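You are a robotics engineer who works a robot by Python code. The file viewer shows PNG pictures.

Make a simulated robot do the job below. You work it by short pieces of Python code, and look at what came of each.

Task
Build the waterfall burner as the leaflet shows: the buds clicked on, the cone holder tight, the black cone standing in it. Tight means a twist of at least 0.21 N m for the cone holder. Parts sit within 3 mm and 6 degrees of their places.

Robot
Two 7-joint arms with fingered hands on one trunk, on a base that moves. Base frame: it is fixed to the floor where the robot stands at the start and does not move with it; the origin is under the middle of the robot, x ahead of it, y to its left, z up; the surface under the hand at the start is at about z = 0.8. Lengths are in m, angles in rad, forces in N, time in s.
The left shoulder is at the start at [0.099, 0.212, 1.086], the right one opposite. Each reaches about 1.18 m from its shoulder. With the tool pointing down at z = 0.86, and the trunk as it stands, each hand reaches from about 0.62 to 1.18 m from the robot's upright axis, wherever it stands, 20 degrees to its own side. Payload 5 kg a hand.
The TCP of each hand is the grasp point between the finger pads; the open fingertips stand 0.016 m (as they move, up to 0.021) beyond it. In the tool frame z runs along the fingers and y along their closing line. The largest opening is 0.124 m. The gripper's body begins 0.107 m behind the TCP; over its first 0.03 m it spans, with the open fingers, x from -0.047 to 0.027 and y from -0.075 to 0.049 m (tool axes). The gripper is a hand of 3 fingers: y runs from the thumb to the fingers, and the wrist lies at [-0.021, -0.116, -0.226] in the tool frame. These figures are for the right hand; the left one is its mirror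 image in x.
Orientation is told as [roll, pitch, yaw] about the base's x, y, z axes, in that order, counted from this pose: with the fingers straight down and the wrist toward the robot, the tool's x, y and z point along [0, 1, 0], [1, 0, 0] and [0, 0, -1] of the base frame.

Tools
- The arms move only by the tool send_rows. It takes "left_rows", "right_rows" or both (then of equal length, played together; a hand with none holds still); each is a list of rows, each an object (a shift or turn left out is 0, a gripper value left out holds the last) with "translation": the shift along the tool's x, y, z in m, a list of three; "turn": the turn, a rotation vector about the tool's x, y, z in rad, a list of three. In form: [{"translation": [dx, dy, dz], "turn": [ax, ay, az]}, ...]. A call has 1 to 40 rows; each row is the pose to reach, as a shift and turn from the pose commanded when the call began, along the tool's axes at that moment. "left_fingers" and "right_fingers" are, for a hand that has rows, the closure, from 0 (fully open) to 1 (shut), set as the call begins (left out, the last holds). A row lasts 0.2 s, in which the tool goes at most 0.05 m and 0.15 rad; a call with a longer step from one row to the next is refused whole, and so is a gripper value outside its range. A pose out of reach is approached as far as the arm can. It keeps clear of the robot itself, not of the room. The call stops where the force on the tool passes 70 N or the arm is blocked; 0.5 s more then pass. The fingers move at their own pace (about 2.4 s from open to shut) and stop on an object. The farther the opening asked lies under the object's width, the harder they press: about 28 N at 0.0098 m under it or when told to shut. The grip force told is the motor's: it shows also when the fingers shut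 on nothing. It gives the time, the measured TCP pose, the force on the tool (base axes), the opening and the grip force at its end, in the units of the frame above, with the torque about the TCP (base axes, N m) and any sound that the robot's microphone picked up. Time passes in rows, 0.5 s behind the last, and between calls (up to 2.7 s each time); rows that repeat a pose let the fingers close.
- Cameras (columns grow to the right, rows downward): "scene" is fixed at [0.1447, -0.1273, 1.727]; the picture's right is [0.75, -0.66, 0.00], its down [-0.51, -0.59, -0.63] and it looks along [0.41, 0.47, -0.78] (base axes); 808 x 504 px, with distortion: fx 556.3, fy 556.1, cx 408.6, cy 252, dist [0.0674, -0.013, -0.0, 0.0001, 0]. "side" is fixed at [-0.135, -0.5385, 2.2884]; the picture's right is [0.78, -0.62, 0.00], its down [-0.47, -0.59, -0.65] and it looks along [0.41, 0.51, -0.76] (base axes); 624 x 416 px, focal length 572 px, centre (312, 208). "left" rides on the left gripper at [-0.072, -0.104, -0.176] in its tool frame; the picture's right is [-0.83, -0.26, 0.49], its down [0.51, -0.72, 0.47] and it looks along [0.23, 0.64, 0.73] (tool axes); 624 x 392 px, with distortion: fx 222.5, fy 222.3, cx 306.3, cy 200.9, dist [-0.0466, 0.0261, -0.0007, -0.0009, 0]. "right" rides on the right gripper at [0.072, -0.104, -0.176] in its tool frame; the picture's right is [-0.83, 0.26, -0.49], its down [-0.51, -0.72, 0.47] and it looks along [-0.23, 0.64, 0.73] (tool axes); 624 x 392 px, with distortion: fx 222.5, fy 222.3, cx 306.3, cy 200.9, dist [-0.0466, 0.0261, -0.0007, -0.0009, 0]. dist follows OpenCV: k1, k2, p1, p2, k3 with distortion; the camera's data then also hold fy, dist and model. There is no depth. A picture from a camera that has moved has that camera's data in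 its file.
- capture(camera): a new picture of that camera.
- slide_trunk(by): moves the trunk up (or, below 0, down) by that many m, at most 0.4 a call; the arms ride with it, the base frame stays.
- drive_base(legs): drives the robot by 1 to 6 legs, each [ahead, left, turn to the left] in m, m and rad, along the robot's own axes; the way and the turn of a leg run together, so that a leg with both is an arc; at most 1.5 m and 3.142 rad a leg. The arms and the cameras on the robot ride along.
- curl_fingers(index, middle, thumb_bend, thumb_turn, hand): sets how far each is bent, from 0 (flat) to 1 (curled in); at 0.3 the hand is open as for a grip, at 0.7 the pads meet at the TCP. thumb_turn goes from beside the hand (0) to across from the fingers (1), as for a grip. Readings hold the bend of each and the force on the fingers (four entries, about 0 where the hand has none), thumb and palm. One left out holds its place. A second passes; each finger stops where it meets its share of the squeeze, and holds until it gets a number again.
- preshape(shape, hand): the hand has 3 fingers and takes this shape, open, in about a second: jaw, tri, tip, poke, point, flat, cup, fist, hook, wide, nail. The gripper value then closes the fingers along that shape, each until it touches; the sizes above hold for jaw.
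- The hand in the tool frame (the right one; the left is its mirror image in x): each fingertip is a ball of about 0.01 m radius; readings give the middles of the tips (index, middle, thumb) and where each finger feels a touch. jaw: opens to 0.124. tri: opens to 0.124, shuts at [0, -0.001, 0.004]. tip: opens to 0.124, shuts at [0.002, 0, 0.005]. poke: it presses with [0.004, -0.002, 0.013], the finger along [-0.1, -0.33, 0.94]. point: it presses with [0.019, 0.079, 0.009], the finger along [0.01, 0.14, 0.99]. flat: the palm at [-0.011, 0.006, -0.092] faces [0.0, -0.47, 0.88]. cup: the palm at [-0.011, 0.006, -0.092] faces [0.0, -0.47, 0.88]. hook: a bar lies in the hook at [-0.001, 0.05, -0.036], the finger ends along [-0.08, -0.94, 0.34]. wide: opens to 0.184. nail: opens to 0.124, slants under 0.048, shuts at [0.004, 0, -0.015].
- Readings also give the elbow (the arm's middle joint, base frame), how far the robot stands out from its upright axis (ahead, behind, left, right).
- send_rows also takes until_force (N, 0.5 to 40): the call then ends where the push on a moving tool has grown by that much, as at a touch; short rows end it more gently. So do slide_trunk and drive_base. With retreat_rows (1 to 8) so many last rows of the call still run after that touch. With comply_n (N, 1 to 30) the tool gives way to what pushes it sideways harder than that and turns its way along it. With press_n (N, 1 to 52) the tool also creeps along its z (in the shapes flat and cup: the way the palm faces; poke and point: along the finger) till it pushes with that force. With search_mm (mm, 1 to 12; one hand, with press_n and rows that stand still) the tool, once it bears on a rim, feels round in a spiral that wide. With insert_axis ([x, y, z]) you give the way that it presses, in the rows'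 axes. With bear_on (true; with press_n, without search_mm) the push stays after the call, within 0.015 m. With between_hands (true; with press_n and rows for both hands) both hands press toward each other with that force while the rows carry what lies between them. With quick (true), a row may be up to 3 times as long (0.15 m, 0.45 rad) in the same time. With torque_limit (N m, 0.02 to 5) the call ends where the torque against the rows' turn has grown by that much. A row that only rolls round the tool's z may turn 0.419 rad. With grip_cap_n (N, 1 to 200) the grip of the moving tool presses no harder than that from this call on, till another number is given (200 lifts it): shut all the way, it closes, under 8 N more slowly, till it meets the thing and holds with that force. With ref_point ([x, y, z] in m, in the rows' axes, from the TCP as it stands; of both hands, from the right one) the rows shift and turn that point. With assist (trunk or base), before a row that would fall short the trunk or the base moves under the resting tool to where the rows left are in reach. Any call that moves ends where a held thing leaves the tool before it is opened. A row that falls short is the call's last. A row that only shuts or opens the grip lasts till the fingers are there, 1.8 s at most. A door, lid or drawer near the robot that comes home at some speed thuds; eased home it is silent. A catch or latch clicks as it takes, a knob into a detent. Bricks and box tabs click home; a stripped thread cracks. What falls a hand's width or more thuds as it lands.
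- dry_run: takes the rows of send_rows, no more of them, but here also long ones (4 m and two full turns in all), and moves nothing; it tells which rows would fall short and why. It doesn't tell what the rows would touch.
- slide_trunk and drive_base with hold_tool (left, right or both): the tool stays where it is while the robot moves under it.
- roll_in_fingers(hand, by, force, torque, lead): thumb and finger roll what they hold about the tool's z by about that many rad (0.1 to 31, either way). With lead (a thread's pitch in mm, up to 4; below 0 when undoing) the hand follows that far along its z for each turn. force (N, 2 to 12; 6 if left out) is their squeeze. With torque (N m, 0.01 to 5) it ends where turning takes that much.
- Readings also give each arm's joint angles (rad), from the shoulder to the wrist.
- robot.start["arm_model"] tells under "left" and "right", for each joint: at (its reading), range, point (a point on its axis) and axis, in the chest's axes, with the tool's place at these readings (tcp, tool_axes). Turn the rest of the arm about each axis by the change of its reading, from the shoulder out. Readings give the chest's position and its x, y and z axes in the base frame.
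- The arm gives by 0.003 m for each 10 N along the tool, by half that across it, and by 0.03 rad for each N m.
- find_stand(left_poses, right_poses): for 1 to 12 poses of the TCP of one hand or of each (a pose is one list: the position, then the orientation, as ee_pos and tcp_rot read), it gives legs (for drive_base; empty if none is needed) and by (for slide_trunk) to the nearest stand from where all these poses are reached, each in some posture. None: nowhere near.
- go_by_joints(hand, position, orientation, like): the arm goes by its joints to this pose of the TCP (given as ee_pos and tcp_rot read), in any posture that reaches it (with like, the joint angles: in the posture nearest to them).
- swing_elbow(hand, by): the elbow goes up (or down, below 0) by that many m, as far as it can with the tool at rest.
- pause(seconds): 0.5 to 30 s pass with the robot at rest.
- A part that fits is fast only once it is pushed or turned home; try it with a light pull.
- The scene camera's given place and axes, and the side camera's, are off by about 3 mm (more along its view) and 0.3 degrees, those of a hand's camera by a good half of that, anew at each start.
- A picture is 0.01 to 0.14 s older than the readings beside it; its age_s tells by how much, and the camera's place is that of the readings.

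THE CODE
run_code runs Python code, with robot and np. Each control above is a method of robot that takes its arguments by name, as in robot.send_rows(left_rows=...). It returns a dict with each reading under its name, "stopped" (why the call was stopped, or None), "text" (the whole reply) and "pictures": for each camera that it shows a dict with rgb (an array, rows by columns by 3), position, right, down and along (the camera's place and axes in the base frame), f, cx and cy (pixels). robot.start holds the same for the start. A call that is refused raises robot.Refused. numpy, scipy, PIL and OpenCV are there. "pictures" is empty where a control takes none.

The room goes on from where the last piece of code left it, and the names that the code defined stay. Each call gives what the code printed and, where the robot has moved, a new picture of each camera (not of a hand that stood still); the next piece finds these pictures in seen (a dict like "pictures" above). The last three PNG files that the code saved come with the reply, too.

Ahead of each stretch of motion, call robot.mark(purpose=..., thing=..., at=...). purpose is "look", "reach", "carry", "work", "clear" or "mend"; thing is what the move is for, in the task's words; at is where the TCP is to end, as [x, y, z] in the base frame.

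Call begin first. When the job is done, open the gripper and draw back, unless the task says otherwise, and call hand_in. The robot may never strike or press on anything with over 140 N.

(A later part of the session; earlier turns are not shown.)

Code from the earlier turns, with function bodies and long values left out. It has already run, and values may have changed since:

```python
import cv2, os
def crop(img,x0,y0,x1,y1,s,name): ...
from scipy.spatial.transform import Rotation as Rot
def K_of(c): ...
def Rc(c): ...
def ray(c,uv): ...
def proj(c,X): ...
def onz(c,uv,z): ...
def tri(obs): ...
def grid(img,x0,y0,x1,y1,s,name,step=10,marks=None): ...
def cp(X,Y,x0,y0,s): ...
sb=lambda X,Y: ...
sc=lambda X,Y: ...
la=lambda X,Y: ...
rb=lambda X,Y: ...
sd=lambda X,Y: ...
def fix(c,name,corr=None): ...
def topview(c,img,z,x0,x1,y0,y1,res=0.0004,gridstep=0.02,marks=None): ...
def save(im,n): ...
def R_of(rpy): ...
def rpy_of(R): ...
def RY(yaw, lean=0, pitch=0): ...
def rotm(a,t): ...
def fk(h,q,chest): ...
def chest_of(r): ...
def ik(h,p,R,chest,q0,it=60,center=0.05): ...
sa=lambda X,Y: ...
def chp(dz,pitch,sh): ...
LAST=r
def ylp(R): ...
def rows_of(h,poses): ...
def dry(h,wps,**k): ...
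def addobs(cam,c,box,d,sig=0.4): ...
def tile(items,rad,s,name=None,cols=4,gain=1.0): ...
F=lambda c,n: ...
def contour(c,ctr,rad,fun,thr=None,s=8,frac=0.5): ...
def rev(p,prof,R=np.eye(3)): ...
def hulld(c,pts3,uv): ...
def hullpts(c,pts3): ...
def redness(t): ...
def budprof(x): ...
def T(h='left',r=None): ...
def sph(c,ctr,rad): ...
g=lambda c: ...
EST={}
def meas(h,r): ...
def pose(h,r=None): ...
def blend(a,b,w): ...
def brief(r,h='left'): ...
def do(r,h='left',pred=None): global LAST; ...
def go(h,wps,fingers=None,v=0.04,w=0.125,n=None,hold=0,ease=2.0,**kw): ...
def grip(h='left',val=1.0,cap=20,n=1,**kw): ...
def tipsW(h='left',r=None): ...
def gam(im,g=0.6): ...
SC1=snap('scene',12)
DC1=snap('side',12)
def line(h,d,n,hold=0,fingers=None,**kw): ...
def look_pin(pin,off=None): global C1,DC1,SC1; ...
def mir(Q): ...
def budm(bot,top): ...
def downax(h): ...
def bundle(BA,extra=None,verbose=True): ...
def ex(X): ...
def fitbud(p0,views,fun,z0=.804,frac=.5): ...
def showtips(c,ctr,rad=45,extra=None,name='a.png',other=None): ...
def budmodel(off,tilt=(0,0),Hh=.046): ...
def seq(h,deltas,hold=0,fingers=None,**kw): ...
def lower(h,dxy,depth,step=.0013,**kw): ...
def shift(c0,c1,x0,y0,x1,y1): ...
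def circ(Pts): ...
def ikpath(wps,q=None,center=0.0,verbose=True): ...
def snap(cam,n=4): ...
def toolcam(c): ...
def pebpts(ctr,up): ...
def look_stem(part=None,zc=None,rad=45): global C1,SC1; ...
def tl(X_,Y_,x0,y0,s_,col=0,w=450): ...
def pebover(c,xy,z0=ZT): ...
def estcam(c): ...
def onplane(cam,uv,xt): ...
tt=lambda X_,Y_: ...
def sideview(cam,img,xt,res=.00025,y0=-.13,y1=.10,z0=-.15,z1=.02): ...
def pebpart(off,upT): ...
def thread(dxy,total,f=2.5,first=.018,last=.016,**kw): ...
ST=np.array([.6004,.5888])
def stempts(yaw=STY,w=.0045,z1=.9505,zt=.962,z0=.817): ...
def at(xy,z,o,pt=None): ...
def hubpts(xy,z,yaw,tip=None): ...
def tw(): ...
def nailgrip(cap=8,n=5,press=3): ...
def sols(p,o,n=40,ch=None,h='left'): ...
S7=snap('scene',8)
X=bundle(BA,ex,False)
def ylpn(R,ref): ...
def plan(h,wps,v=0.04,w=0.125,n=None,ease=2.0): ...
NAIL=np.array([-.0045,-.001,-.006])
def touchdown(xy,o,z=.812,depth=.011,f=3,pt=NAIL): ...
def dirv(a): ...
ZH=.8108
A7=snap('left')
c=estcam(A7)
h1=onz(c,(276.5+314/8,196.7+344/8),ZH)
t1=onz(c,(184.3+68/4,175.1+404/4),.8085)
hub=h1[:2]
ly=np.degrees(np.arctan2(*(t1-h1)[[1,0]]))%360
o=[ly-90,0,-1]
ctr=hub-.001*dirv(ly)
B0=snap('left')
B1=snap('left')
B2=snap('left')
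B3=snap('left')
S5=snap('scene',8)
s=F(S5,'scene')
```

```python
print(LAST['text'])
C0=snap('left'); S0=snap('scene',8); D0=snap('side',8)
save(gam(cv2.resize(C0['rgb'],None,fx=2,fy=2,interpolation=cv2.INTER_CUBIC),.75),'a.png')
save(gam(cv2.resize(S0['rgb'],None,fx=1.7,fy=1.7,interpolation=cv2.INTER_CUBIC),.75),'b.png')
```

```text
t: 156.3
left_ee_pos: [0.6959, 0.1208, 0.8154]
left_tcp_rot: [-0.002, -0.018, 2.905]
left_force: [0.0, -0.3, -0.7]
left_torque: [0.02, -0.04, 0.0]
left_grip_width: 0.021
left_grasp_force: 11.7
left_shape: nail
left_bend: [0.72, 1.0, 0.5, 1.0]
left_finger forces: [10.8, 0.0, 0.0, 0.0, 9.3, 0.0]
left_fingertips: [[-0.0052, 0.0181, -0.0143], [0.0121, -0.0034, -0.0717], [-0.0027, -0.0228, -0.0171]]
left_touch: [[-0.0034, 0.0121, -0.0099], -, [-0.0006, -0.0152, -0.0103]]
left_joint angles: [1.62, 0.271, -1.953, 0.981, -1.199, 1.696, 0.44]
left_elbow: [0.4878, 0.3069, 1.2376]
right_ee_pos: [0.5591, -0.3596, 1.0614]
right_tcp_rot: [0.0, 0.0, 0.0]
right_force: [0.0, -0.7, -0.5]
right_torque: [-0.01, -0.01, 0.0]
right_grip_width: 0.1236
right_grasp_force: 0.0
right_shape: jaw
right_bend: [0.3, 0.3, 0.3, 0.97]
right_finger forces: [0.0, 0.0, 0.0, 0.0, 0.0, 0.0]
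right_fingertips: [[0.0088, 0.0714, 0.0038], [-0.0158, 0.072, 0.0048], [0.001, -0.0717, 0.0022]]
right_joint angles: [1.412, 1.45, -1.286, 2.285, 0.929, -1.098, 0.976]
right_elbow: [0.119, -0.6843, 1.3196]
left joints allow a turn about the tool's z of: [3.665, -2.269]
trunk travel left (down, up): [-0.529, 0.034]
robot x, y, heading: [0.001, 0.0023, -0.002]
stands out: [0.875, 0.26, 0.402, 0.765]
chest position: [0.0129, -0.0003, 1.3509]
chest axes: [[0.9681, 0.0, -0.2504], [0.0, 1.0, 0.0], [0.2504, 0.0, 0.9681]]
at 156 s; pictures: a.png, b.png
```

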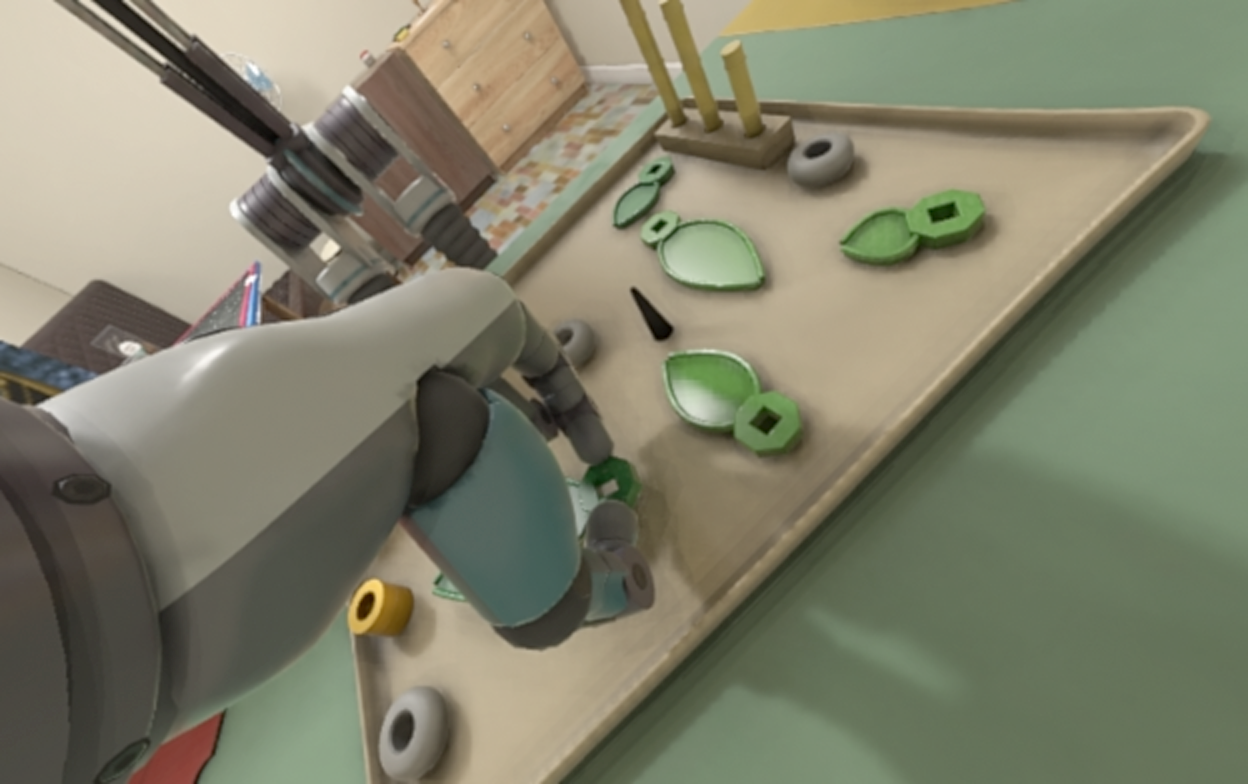

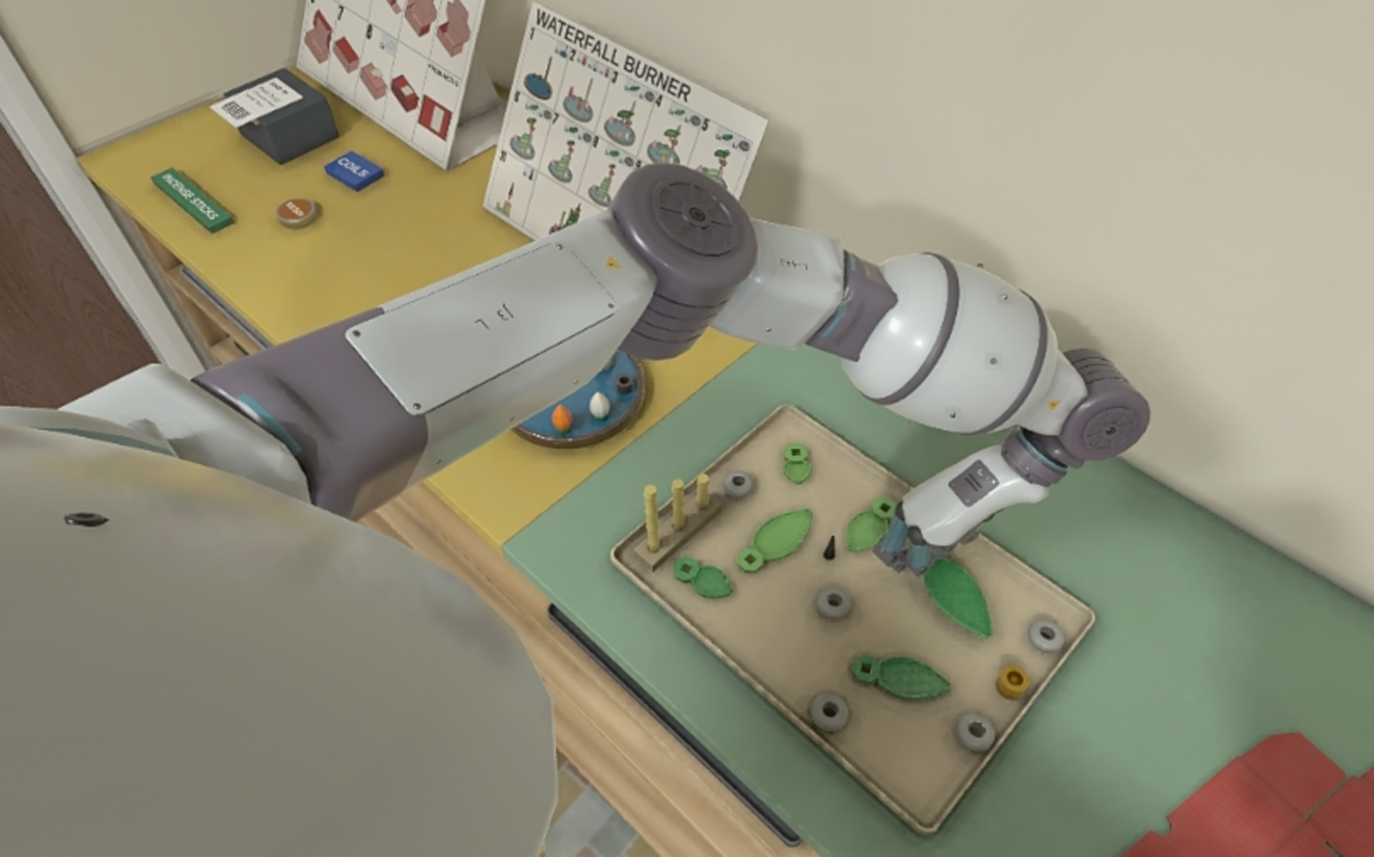

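```python
ct=toolcam(C0)
def hubT(o,yawoff=0,z=None,tip=None):
    # hub outline in tool frame, blade along +x
    P=hubpts(np.array(o[:2]),o[2],yawoff,tip); return P
off=np.array([-.003,-.002,-.012])
im=tile([(ct,off,hubT(off),30),(ct,off,None,30)],30,11,None,cols=2); save(gam(im,.6),'a.png')
print(ct['position'])
o1=[96.1,0,-1]
tgt=np.r_[ST,0.985]-RY(*o1)@off
wp=[(EST['left'][0]+[0,0,.05],[166.4,0,-1]),(np.array([.68,.25,.96]),[145,0,-1]),(np.array([.62,.50,.99]),[105,0,-1]),(tgt,o1)]
dry('left',wp,v=.03,w=.09)
ikpath([('a',p,o) for p,o in wp])
```

```text
[-0.0712 -0.1031 -0.1715]
22 rows: every row is in reach
left fingertips at the last pose, as now bent (base frame): [[0.602, 0.61, 0.987], [0.587, 0.586, 1.044], [0.604, 0.568, 0.989]]
a err 0.0000 margin 0.27 [ 1.68  0.31 -1.94  1.07 -1.17  1.73  0.48] elbow [0.49 0.33 1.27]
a err 0.0000 margin 0.18 [ 1.86  0.55 -2.    1.39 -1.33  1.83  0.19] elbow [0.46 0.43 1.35]
a err 0.0000 margin 0.18 [ 2.08  1.04 -2.2   1.78 -1.89  1.7  -0.56] elbow [0.3  0.61 1.39]
a err 0.0000 margin 0.30 [ 2.12  1.2  -2.27  1.79 -2.07  1.58 -0.8 ] elbow [0.23 0.65 1.38]
at 156 s; pictures: scene, side, a.png
```

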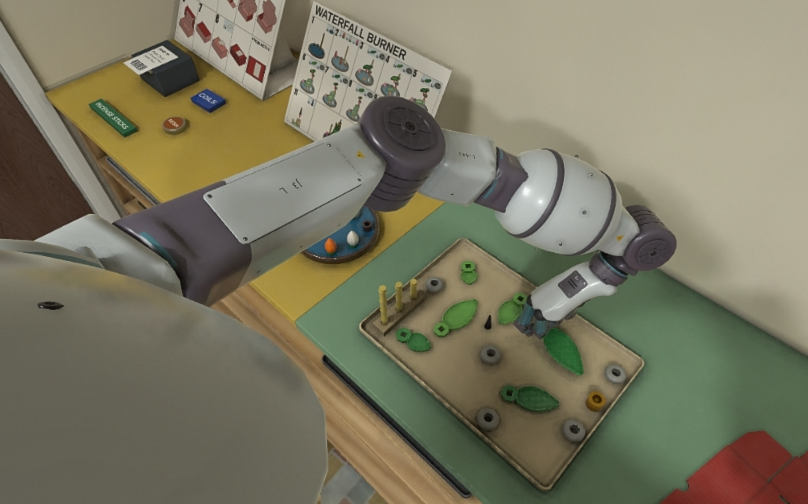

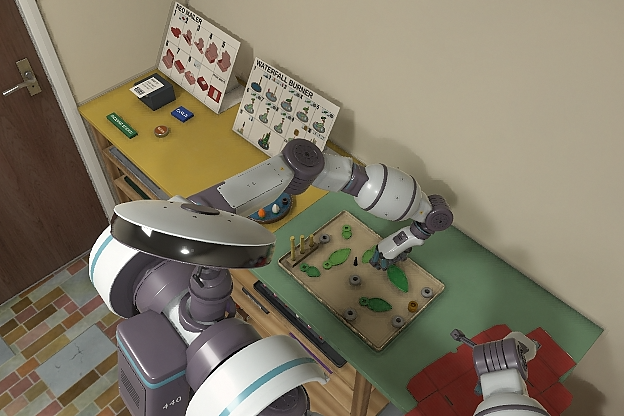

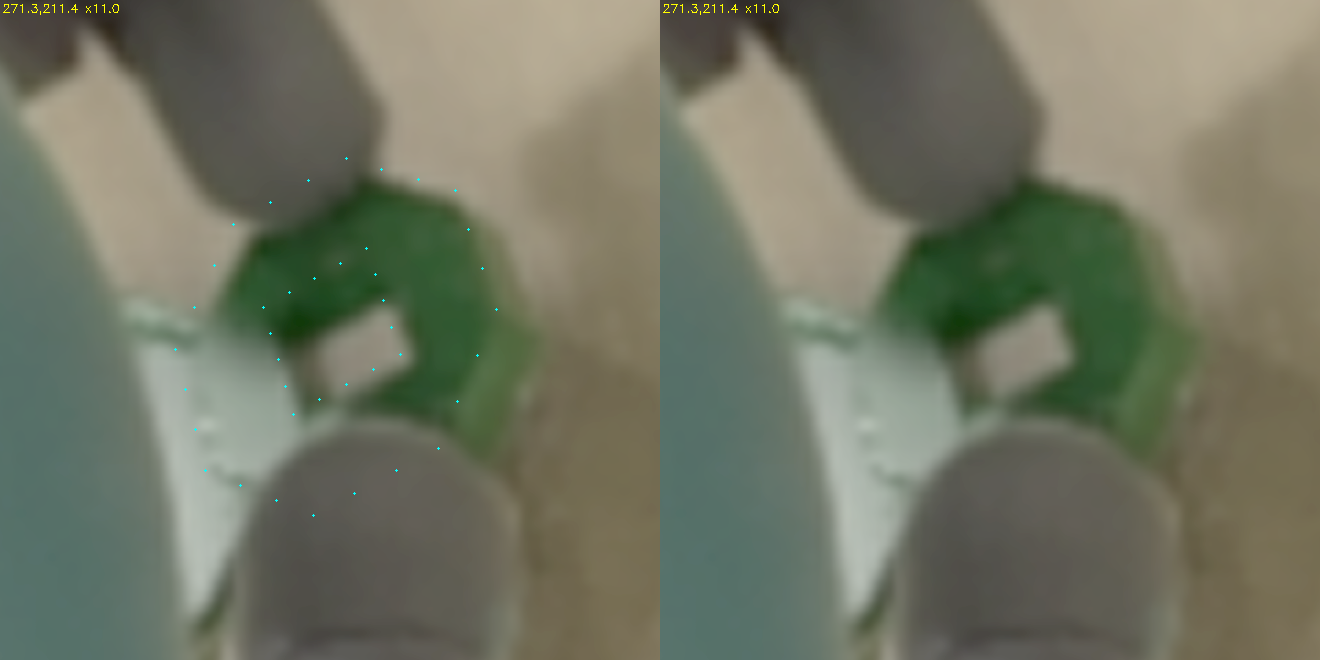

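```python
off=np.array([-.004,-.002,-.0105])
o1=[96.1,0,-1]
tgt=np.r_[ST,0.980]-RY(*o1)@off
robot.mark(purpose='carry',thing='largest leaf',at=(tgt-[0,0,.14]).round(4).tolist())
wp=[(EST['left'][0]+[0,0,.05],[166.4,0,-1]),(np.array([.68,.25,.955]),[145,0,-1]),(np.array([.62,.50,.985]),[105,0,-1]),(tgt,o1)]
r=go('left',wp,v=.03,w=.09,ease=3,hold=1)
C1=snap('left'); ct=toolcam(C1)
im=tile([(toolcam(C0),(216,292),None,25),(ct,(216,292),None,25),(toolcam(C0),off,None,25),(ct,off,None,25)],25,8,None,cols=4); save(gam(im,.6),'b.png')
look_stem(hubT(off))
```

```text
t 161.6 stopped: None | left [0.5972 0.5912 0.9707] [95.62  0.17 -1.03] F [-0.5, -0.2, -0.4] T [0.02, -0.02, -0.04] w 0.0195 g 5.1
   tips [[-0.0053, 0.018, -0.0141], [0.0117, -0.0019, -0.0696], [-0.0032, -0.0233, -0.0167]] ff [4.3, 0.0, 0.0, 0.0, 4.2, 0.0] bend [0.73, 1.0, 0.5, 1.0] q [2.063, 1.22, -2.197, 1.794, -2.093, 1.595, -0.815] elb [0.2237, 0.6522, 1.3705]
   >> left_touch: [[-0.0034, 0.0104, -0.0088], -, [-0.0051, -0.0167, -0.0064]]
part centre - stem [0.0005 0.0003 0.9806]
at 162 s; pictures: scene, left, side, b.png, a.png
```

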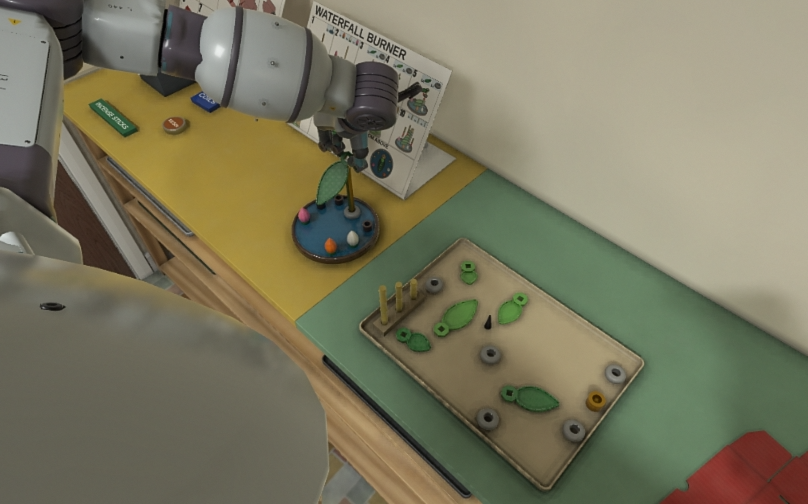

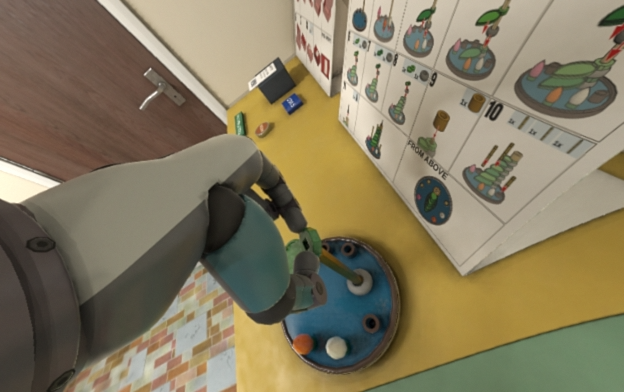

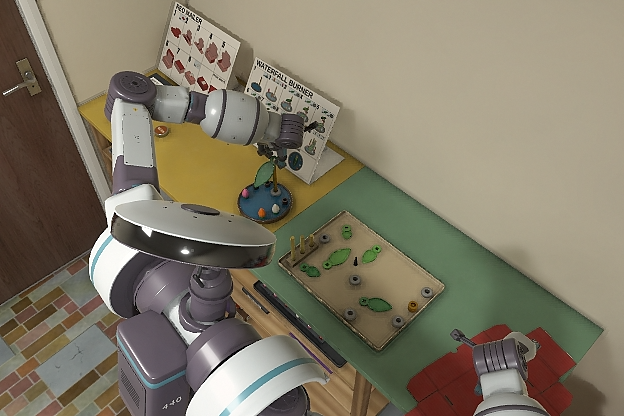

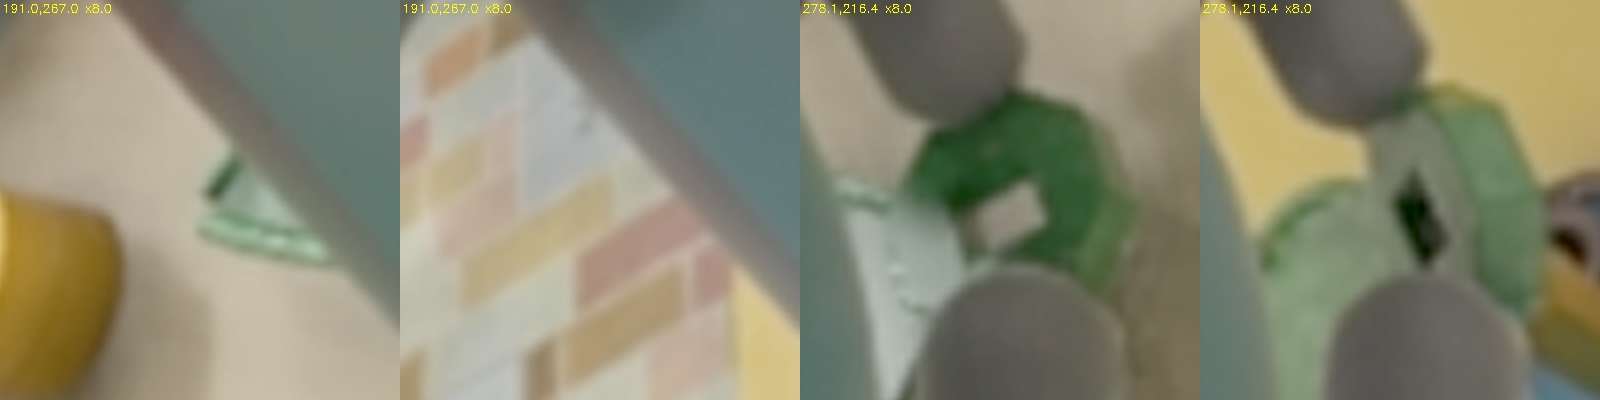

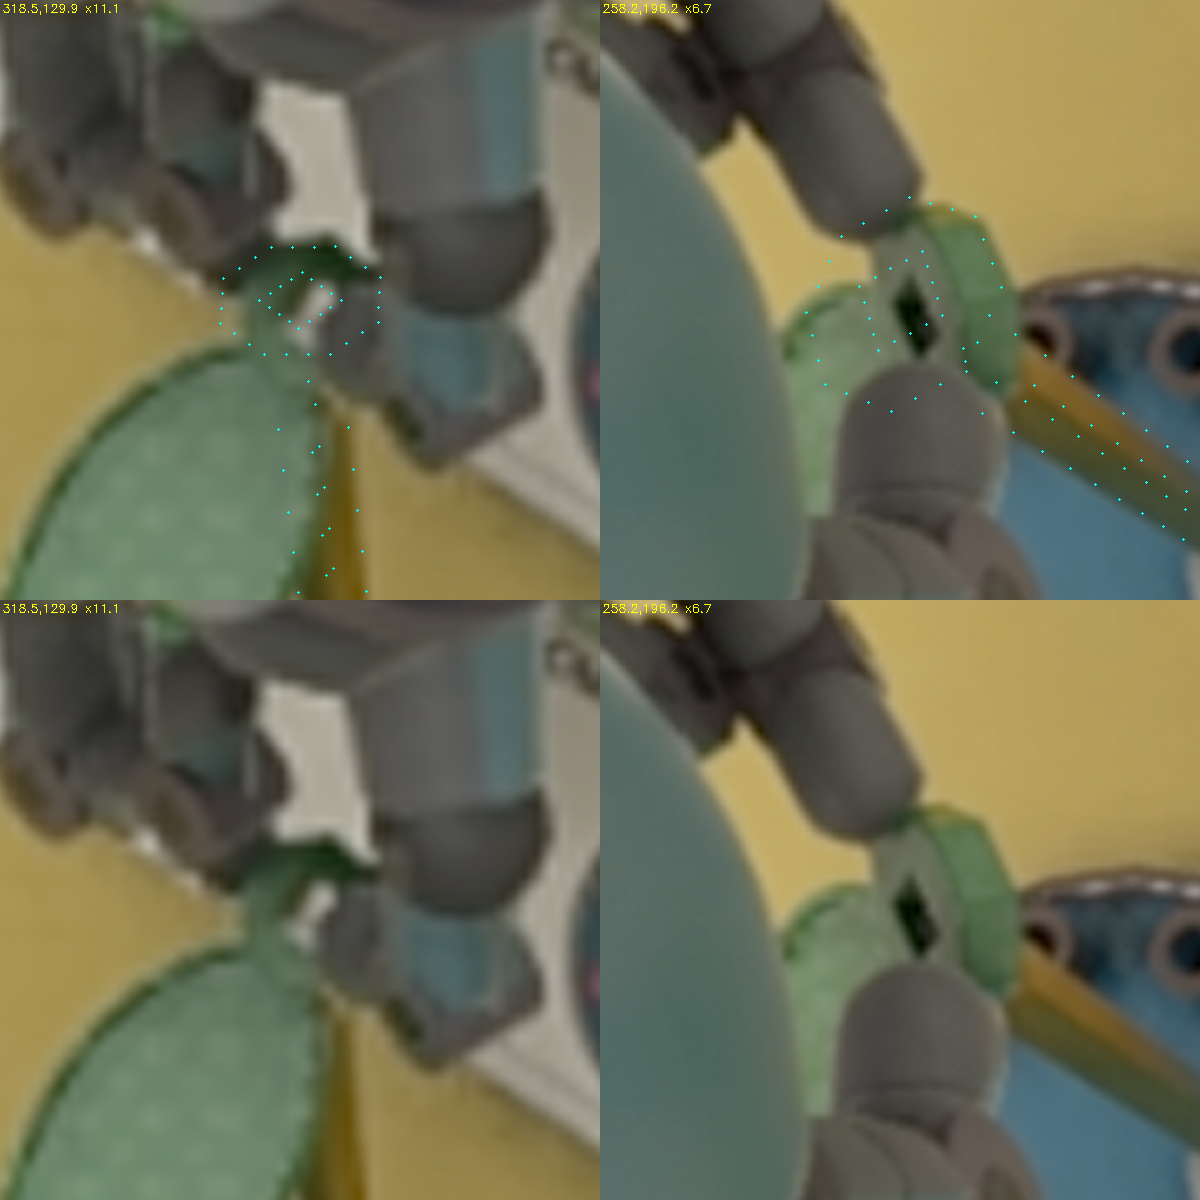

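```python
C2=snap('left',6); S2=snap('scene',10); D2=snap('side',10)
ct=toolcam(C2); p,R=EST['left']; ctr=p+R@off
tip=np.array([.51,.58,.93])
im=tile([(toolcam(C1),off,None,28),(ct,off,None,28),(F(S2,'scene'),ctr,None,16),(F(D2,'side'),ctr,None,14)],28,10,None,cols=2); save(gam(im,.65),'a.png')
im=tile([(F(S2,'scene'),tip+[.04,0,0],None,50),(F(D2,'side'),tip+[.04,0,0],None,40)],50,6,None,cols=2); save(gam(im,.65),'b.png')
r=robot.capture(camera='left'); print(r['text'][:900])
```

```text
taken
at 162 s; pictures: a.png, b.png
```

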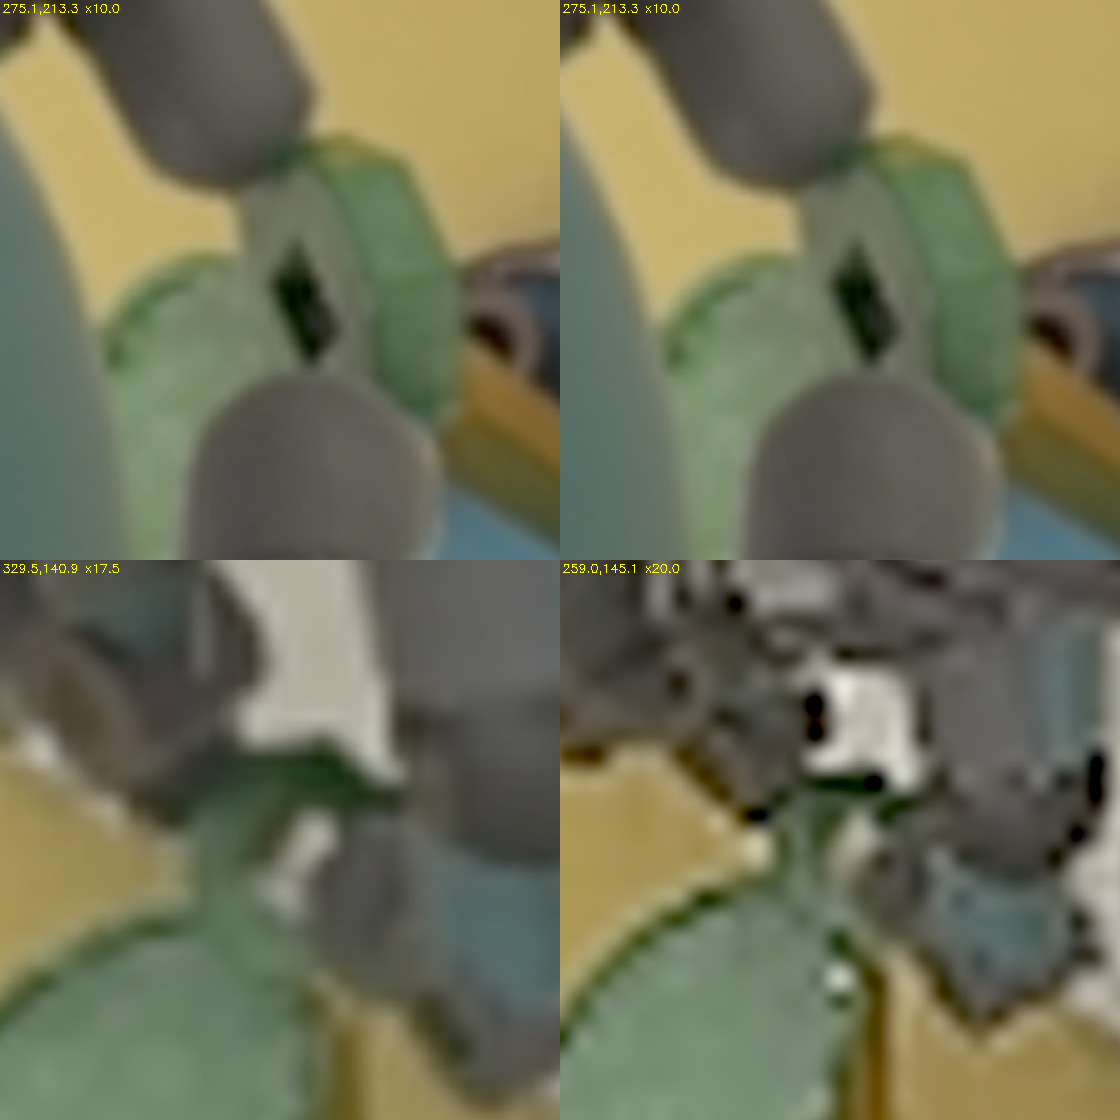

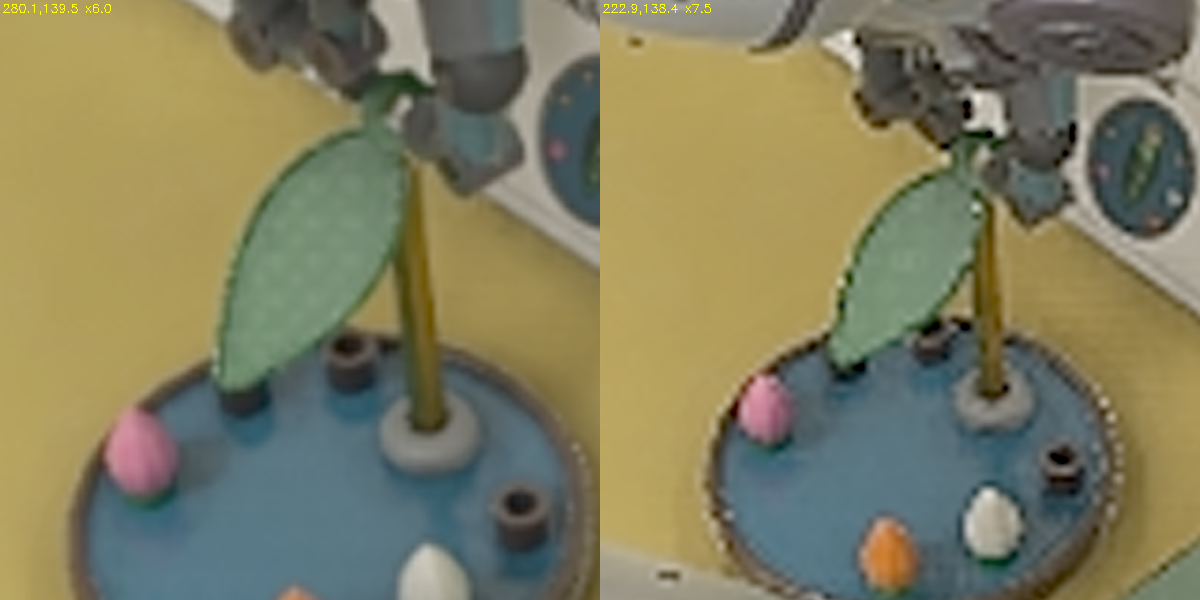

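```python
from scipy.optimize import least_squares
def leafmodel(L=.115,h=.0072):
    t_=np.radians(22.5+45*np.arange(8)); oc=np.c_[np.cos(t_),np.sin(t_)]*.014/np.cos(np.pi/8)
    sq=np.array([[1,1],[1,-1],[-1,-1],[-1,1]])*.00515
    def poly(v,k): return np.array([v[i]+(v[(i+1)%len(v)]-v[i])*t for i in range(len(v)) for t in np.arange(k)/k])
    top=np.vstack([poly(sq,3),poly(oc,2)]); 
    return np.vstack([np.c_[top,np.zeros(len(top))],np.c_[oc,np.full(8,h)],[[L,0,h-.004]]])   # tool-like axes: z down, origin = top of hole
def lpose(x): return x[:3],Rot.from_euler('zyx',[x[5],-x[3],x[4]],degrees=True).as_matrix()   # droop, roll, yaw
def lpts(x,P): o,Rl=lpose(x); return np.array(P)@Rl.T+o
p,R=EST['left']; ct=toolcam(C2); cs=F(S2,'scene'); cd=F(D2,'side')
T=lambda u,v:np.array([275.1+u/10,213.3+v/10])
a=.00515;b=.0058;e=.014;h=.0072
obs=[([-a,a,0],T(297,240)),([a,a,0],T(272,290)),([a,-a,0],T(312,368)),([-a,-a,0],T(340,330)),([-e,b,0],T(348,182)),([-e,-b,0],T(380,287)),([-e,b,h],T(400,160)),([-e,-b,h],T(455,265)),([-b,e,h],T(335,135))]
def res(x):
    o=[ (proj(ct,lpts(x,P))-uv) for P,uv in obs]
    tipw=lpts(x,[x[6],0,.003])@R.T+p
    o+=[(proj(cs,tipw)-[317.1,204.5])*.7,(proj(cd,tipw)-[254.2,187.1])*.7]
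    hw=lpts(x,[0,0,.0036])@R.T+p
    o+=[(proj(cs,hw)-np.array([329.5+305/17.5,140.9+(865-560)/17.5]))*.3]
    return np.r_[np.concatenate(o),(x[6]-.115)*200,(x[1]+.003)*1000]
s=least_squares(res,[-.003,-.002,-.011,35,0,0,.115],x_scale=[.001]*3+[1]*3+[.001]); xl=s.x; print(xl.round(4),s.fun.round(1))
M=lpts(xl,leafmodel()); ctr=p+R@xl[:3]
im=tile([(ct,off,M,28),(cs,ctr,M@R.T+p,16)],28,10,None,cols=2); save(gam(im,.65),'a.png')
print('hole bottom world',lpts(xl,[0,0,h])@R.T+p, 'tip',lpts(xl,[xl[6],0,.003])@R.T+p)
print(X.keys())
for ln in (-15,-25,-35):
    o=[96,ln,-1]; ikpath([('lean%d'%ln,np.r_[ST,.975],o),('down',np.r_[ST,.83],o)],center=.02)
```

```text
[ -0.0037  -0.0029  -0.0054  42.849  -12.0826  -3.384    0.1121] [ 0.6 -0.9 -0.1 -0.3  0.1  1.6  0.7  0.1 -1.8 -0.8  0.2  0.1  0.1 -0.1 -0.1  0.6  0.3 -0.3 -0.4  0.1 -0.   0.1 -0.1  0.3 -0.6  0.1]
hole bottom world [0.6055 0.59   0.9704] tip [0.5201 0.5914 0.8976]
dict_keys(['L1', 'L2', 'L3', 'L4', 'L5', 'L6', 'P1', 'P2', 'P3', 'P4', 'P5', 'P6', 'conetip', 'holder', 'orangetip', 'pinO', 'pinP', 'pinW', 'pinktip', 'reedL', 'reedM', 'reedS', 'sockL', 'sockM', 'sockR', 'stemtip'])
lean-15 err 0.0000 margin 0.21 [ 1.87  1.14 -1.96  1.62 -1.99  1.8  -1.06] elbow [0.26 0.63 1.34]
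down err 0.0000 margin 0.23 [ 1.63  1.04 -1.94  1.46 -2.05  1.61 -0.99] elbow [0.3  0.61 1.28]
lean-25 err 0.0000 margin 0.15 [ 1.9   1.05 -2.03  1.49 -1.89  1.86 -1.18] elbow [0.3  0.61 1.35]
down err 0.0000 margin 0.17 [ 1.66  0.95 -2.01  1.32 -1.93  1.67 -1.14] elbow [0.33 0.58 1.28]
lean-35 err 0.0000 margin 0.09 [ 1.91  0.96 -2.1   1.36 -1.8   1.91 -1.31] elbow [0.33 0.59 1.35]
down err 0.0000 margin 0.11 [ 1.67  0.85 -2.07  1.17 -1.82  1.73 -1.29] elbow [0.36 0.55 1.27]
at 162 s; pictures: a.png
```

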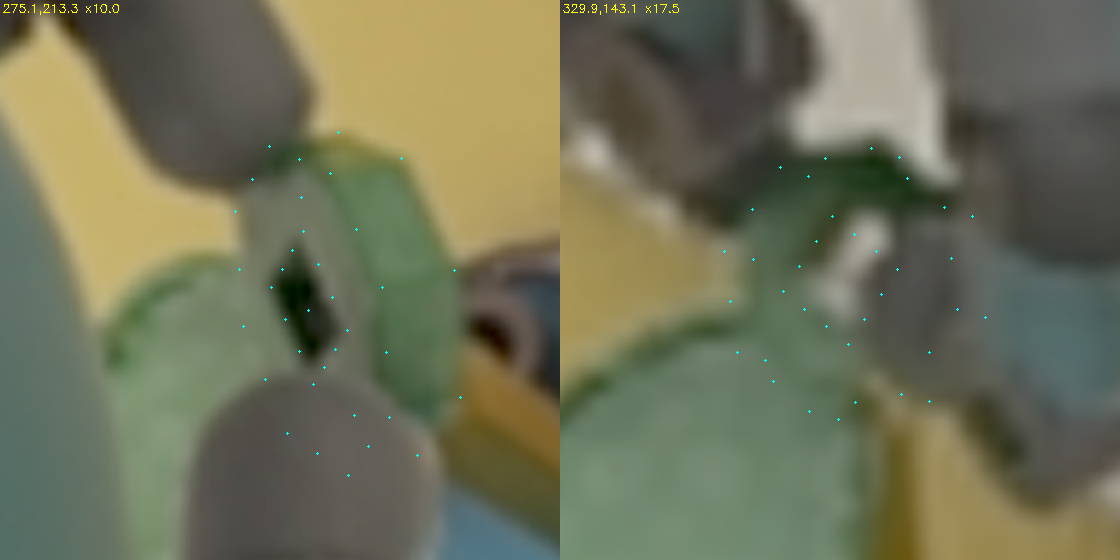

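```python
U=np.r_[dirv(186.1),0]; V=np.r_[dirv(96.1),0]
p,R=EST['left']
robot.mark(purpose='mend',thing='largest leaf',at=(p-U*.014-[0,0,.0055]).round(4).tolist())
ds=[-U*a-np.array([0,0,b]) for a,b in[(.002,0),(.005,.0003),(.008,.001),(.011,.002),(.013,.0032),(.014,.0045),(.014,.0055)]]
r=seq('left',ds,hold=1,until_force=4)
def look_leaf(x=None,L=.113,rad=28):
    global C1,SC1,DC1
    C1=snap('left',5); SC1=snap('scene',8)
    p,R=EST['left']; ct=toolcam(C1); cs=F(SC1,'scene'); ctr=p+R@off
    M=None if x is None else lpts(x,leafmodel(L)); st=stempts(); 
    st=np.vstack([st,rev(np.r_[ST,.962],[(.003,0)])[::4]]); stT=(st-p)@R
    im=tile([(ct,off,None,rad),(ct,off,stT if M is None else np.vstack([M,stT]),rad),(cs,ctr,None,16),(cs,ctr+U*.04,st if M is None else np.vstack([M@R.T+p,st]),42)],rad,280/rad,None,cols=2); save(gam(im,.65),'a.png')
    if x is not None:
        hb=lpts(x,[0,0,.0072])@R.T+p; d=hb-np.r_[ST,0]; print('hole bottom u,v,z',round(d@U,4),round(d@V,4),round(d[2],4))
look_leaf([-.003,-.003,-.007,5,-10,0])
```

```text
t 163.2 stopped: stopped in row 6 (left hand): the held thing left the tool; the commanded pose is now the measured one | left [0.6094 0.5914 0.9666] [95.62  0.17 -1.03] F [0.6, 0.2, -0.8] T [0.02, 0.02, 0.03] w 0.0082 g 7.8
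   tips [[-0.0073, 0.0098, -0.0158], [0.0126, -0.0029, -0.0701], [-0.0031, -0.0139, -0.0181]] ff [0.0, 0.0, 0.1, 0.0, 0.0, 0.0] bend [0.75, 1.0, 0.5, 1.0] q [2.049, 1.197, -2.19, 1.759, -2.086, 1.583, -0.824] elb [0.2346, 0.6472, 1.3712]
   >> stopped in row 6 (left hand): the held thing left the tool; the commanded pose is now the measured one
hole bottom u,v,z -0.0128 -0.0002 0.9665
at 164 s; pictures: scene, left, side, a.png
```

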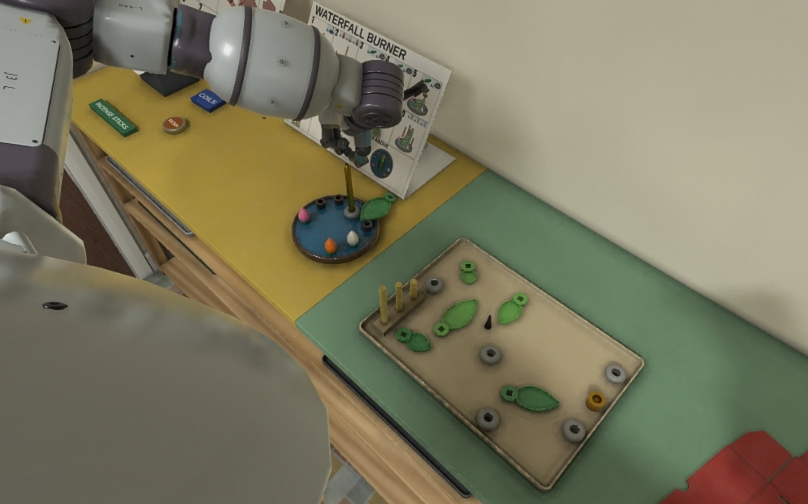

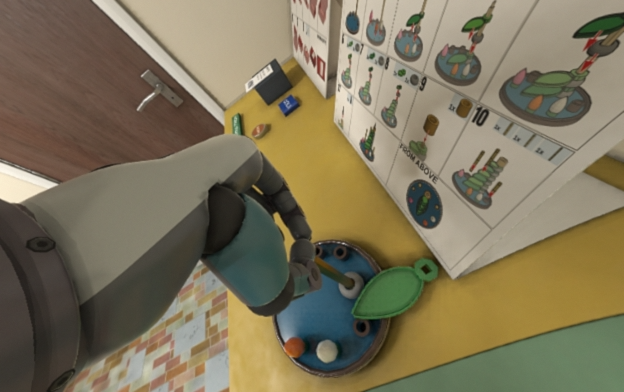

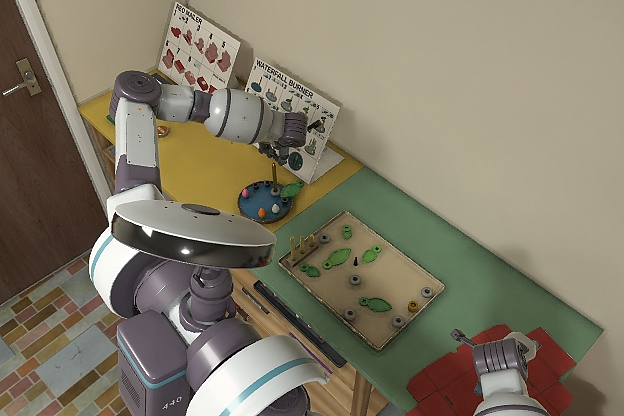

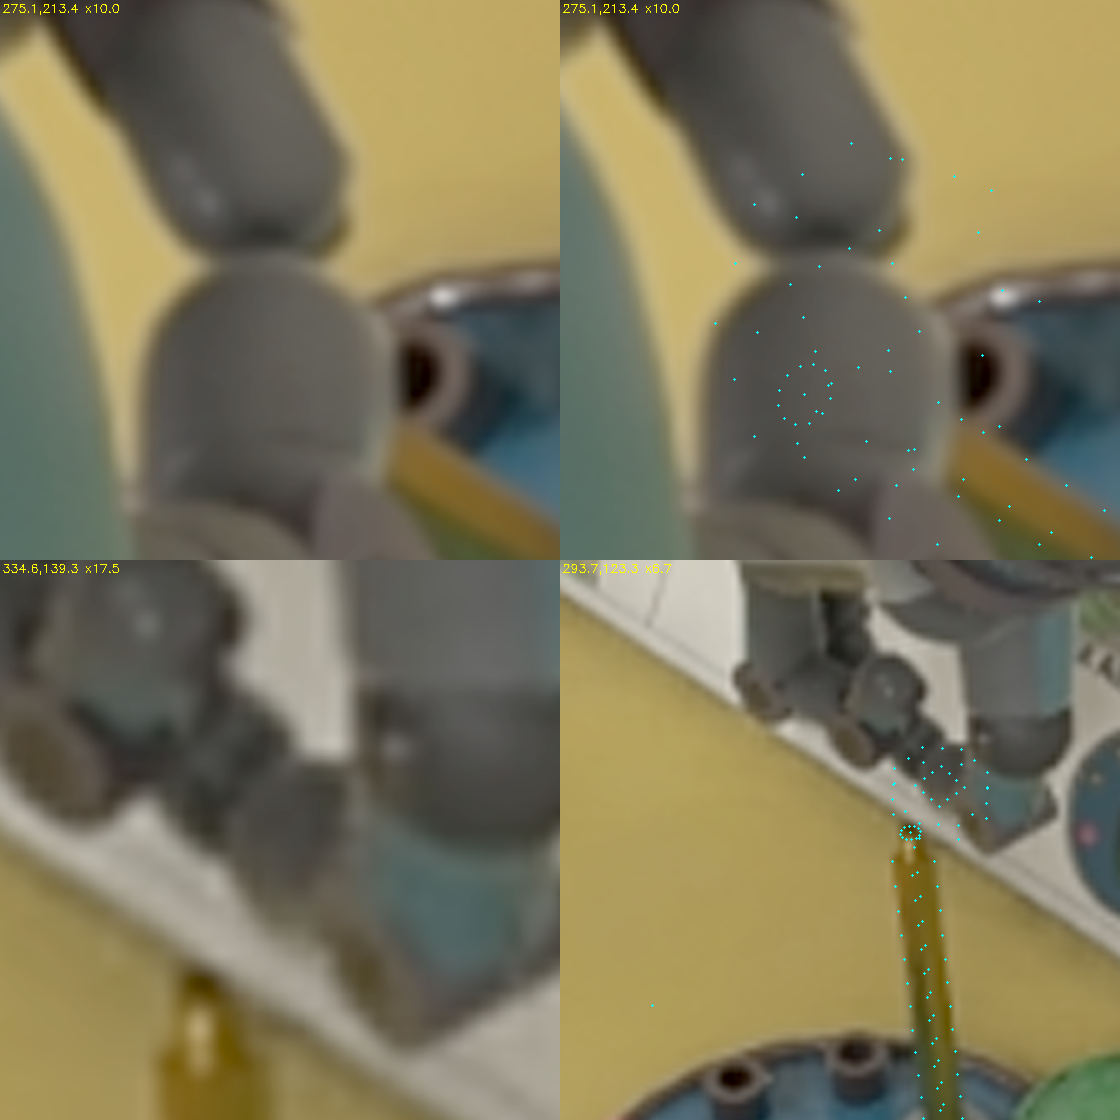

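```python
C3=snap('left',8); S3=snap('scene',14); D3=snap('side',14)
cl=F(C3,'left'); cs=F(S3,'scene'); cd=F(D3,'side')
ctr=np.array([.65,.55,.82])
im=tile([(cl,ctr,None,60),(cs,ctr,None,34),(cd,ctr,None,26)],60,5,None,cols=3); save(gam(im,.7),'a.png')
im=tile([(cl,ctr,None,55)],55,10,None,cols=1); save(gam(im,.7),'b.png')
print(LAST['text'])
```

```text
t: 163.2
left_ee_pos: [0.6094, 0.5914, 0.9666]
left_tcp_rot: [-0.003, -0.018, 1.669]
left_force: [0.6, 0.2, -0.8]
left_torque: [0.02, 0.02, 0.03]
left_grip_width: 0.0082
left_grasp_force: 7.8
left_shape: nail
left_bend: [0.75, 1.0, 0.5, 1.0]
left_finger forces: [0.0, 0.0, 0.1, 0.0, 0.0, 0.0]
left_fingertips: [[-0.0073, 0.0098, -0.0158], [0.0126, -0.0029, -0.0701], [-0.0031, -0.0139, -0.0181]]
left_joint angles: [2.049, 1.197, -2.19, 1.759, -2.086, 1.583, -0.824]
left_elbow: [0.2346, 0.6472, 1.3712]
right_ee_pos: [0.5589, -0.3596, 1.0614]
right_tcp_rot: [0.0, 0.0, 0.0]
right_force: [1.1, -0.1, 0.8]
right_torque: [0.0, -0.01, 0.0]
right_grip_width: 0.1236
right_grasp_force: 0.0
right_shape: jaw
right_bend: [0.3, 0.3, 0.3, 0.97]
right_finger forces: [0.0, 0.0, 0.0, 0.0, 0.1, 0.0]
right_fingertips: [[0.0088, 0.0714, 0.0038], [-0.0158, 0.072, 0.0048], [0.001, -0.0717, 0.0022]]
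right_joint angles: [1.414, 1.45, -1.285, 2.285, 0.93, -1.1, 0.976]
right_elbow: [0.119, -0.6818, 1.3168]
left joints allow a turn about the tool's z of: [1.745, -4.189]
trunk travel left (down, up): [-0.529, 0.035]
robot x, y, heading: [0.001, 0.0023, -0.002]
stands out: [0.711, 0.26, 0.734, 0.765]
chest position: [0.013, -0.0004, 1.3504]
chest axes: [[0.9678, 0.0, -0.2518], [0.0, 1.0, 0.0], [0.2518, 0.0, 0.9678]]
stopped in row 6 (left hand): the held thing left the tool; the commanded pose is now the measured one
at 164 s; pictures: a.png, b.png
```

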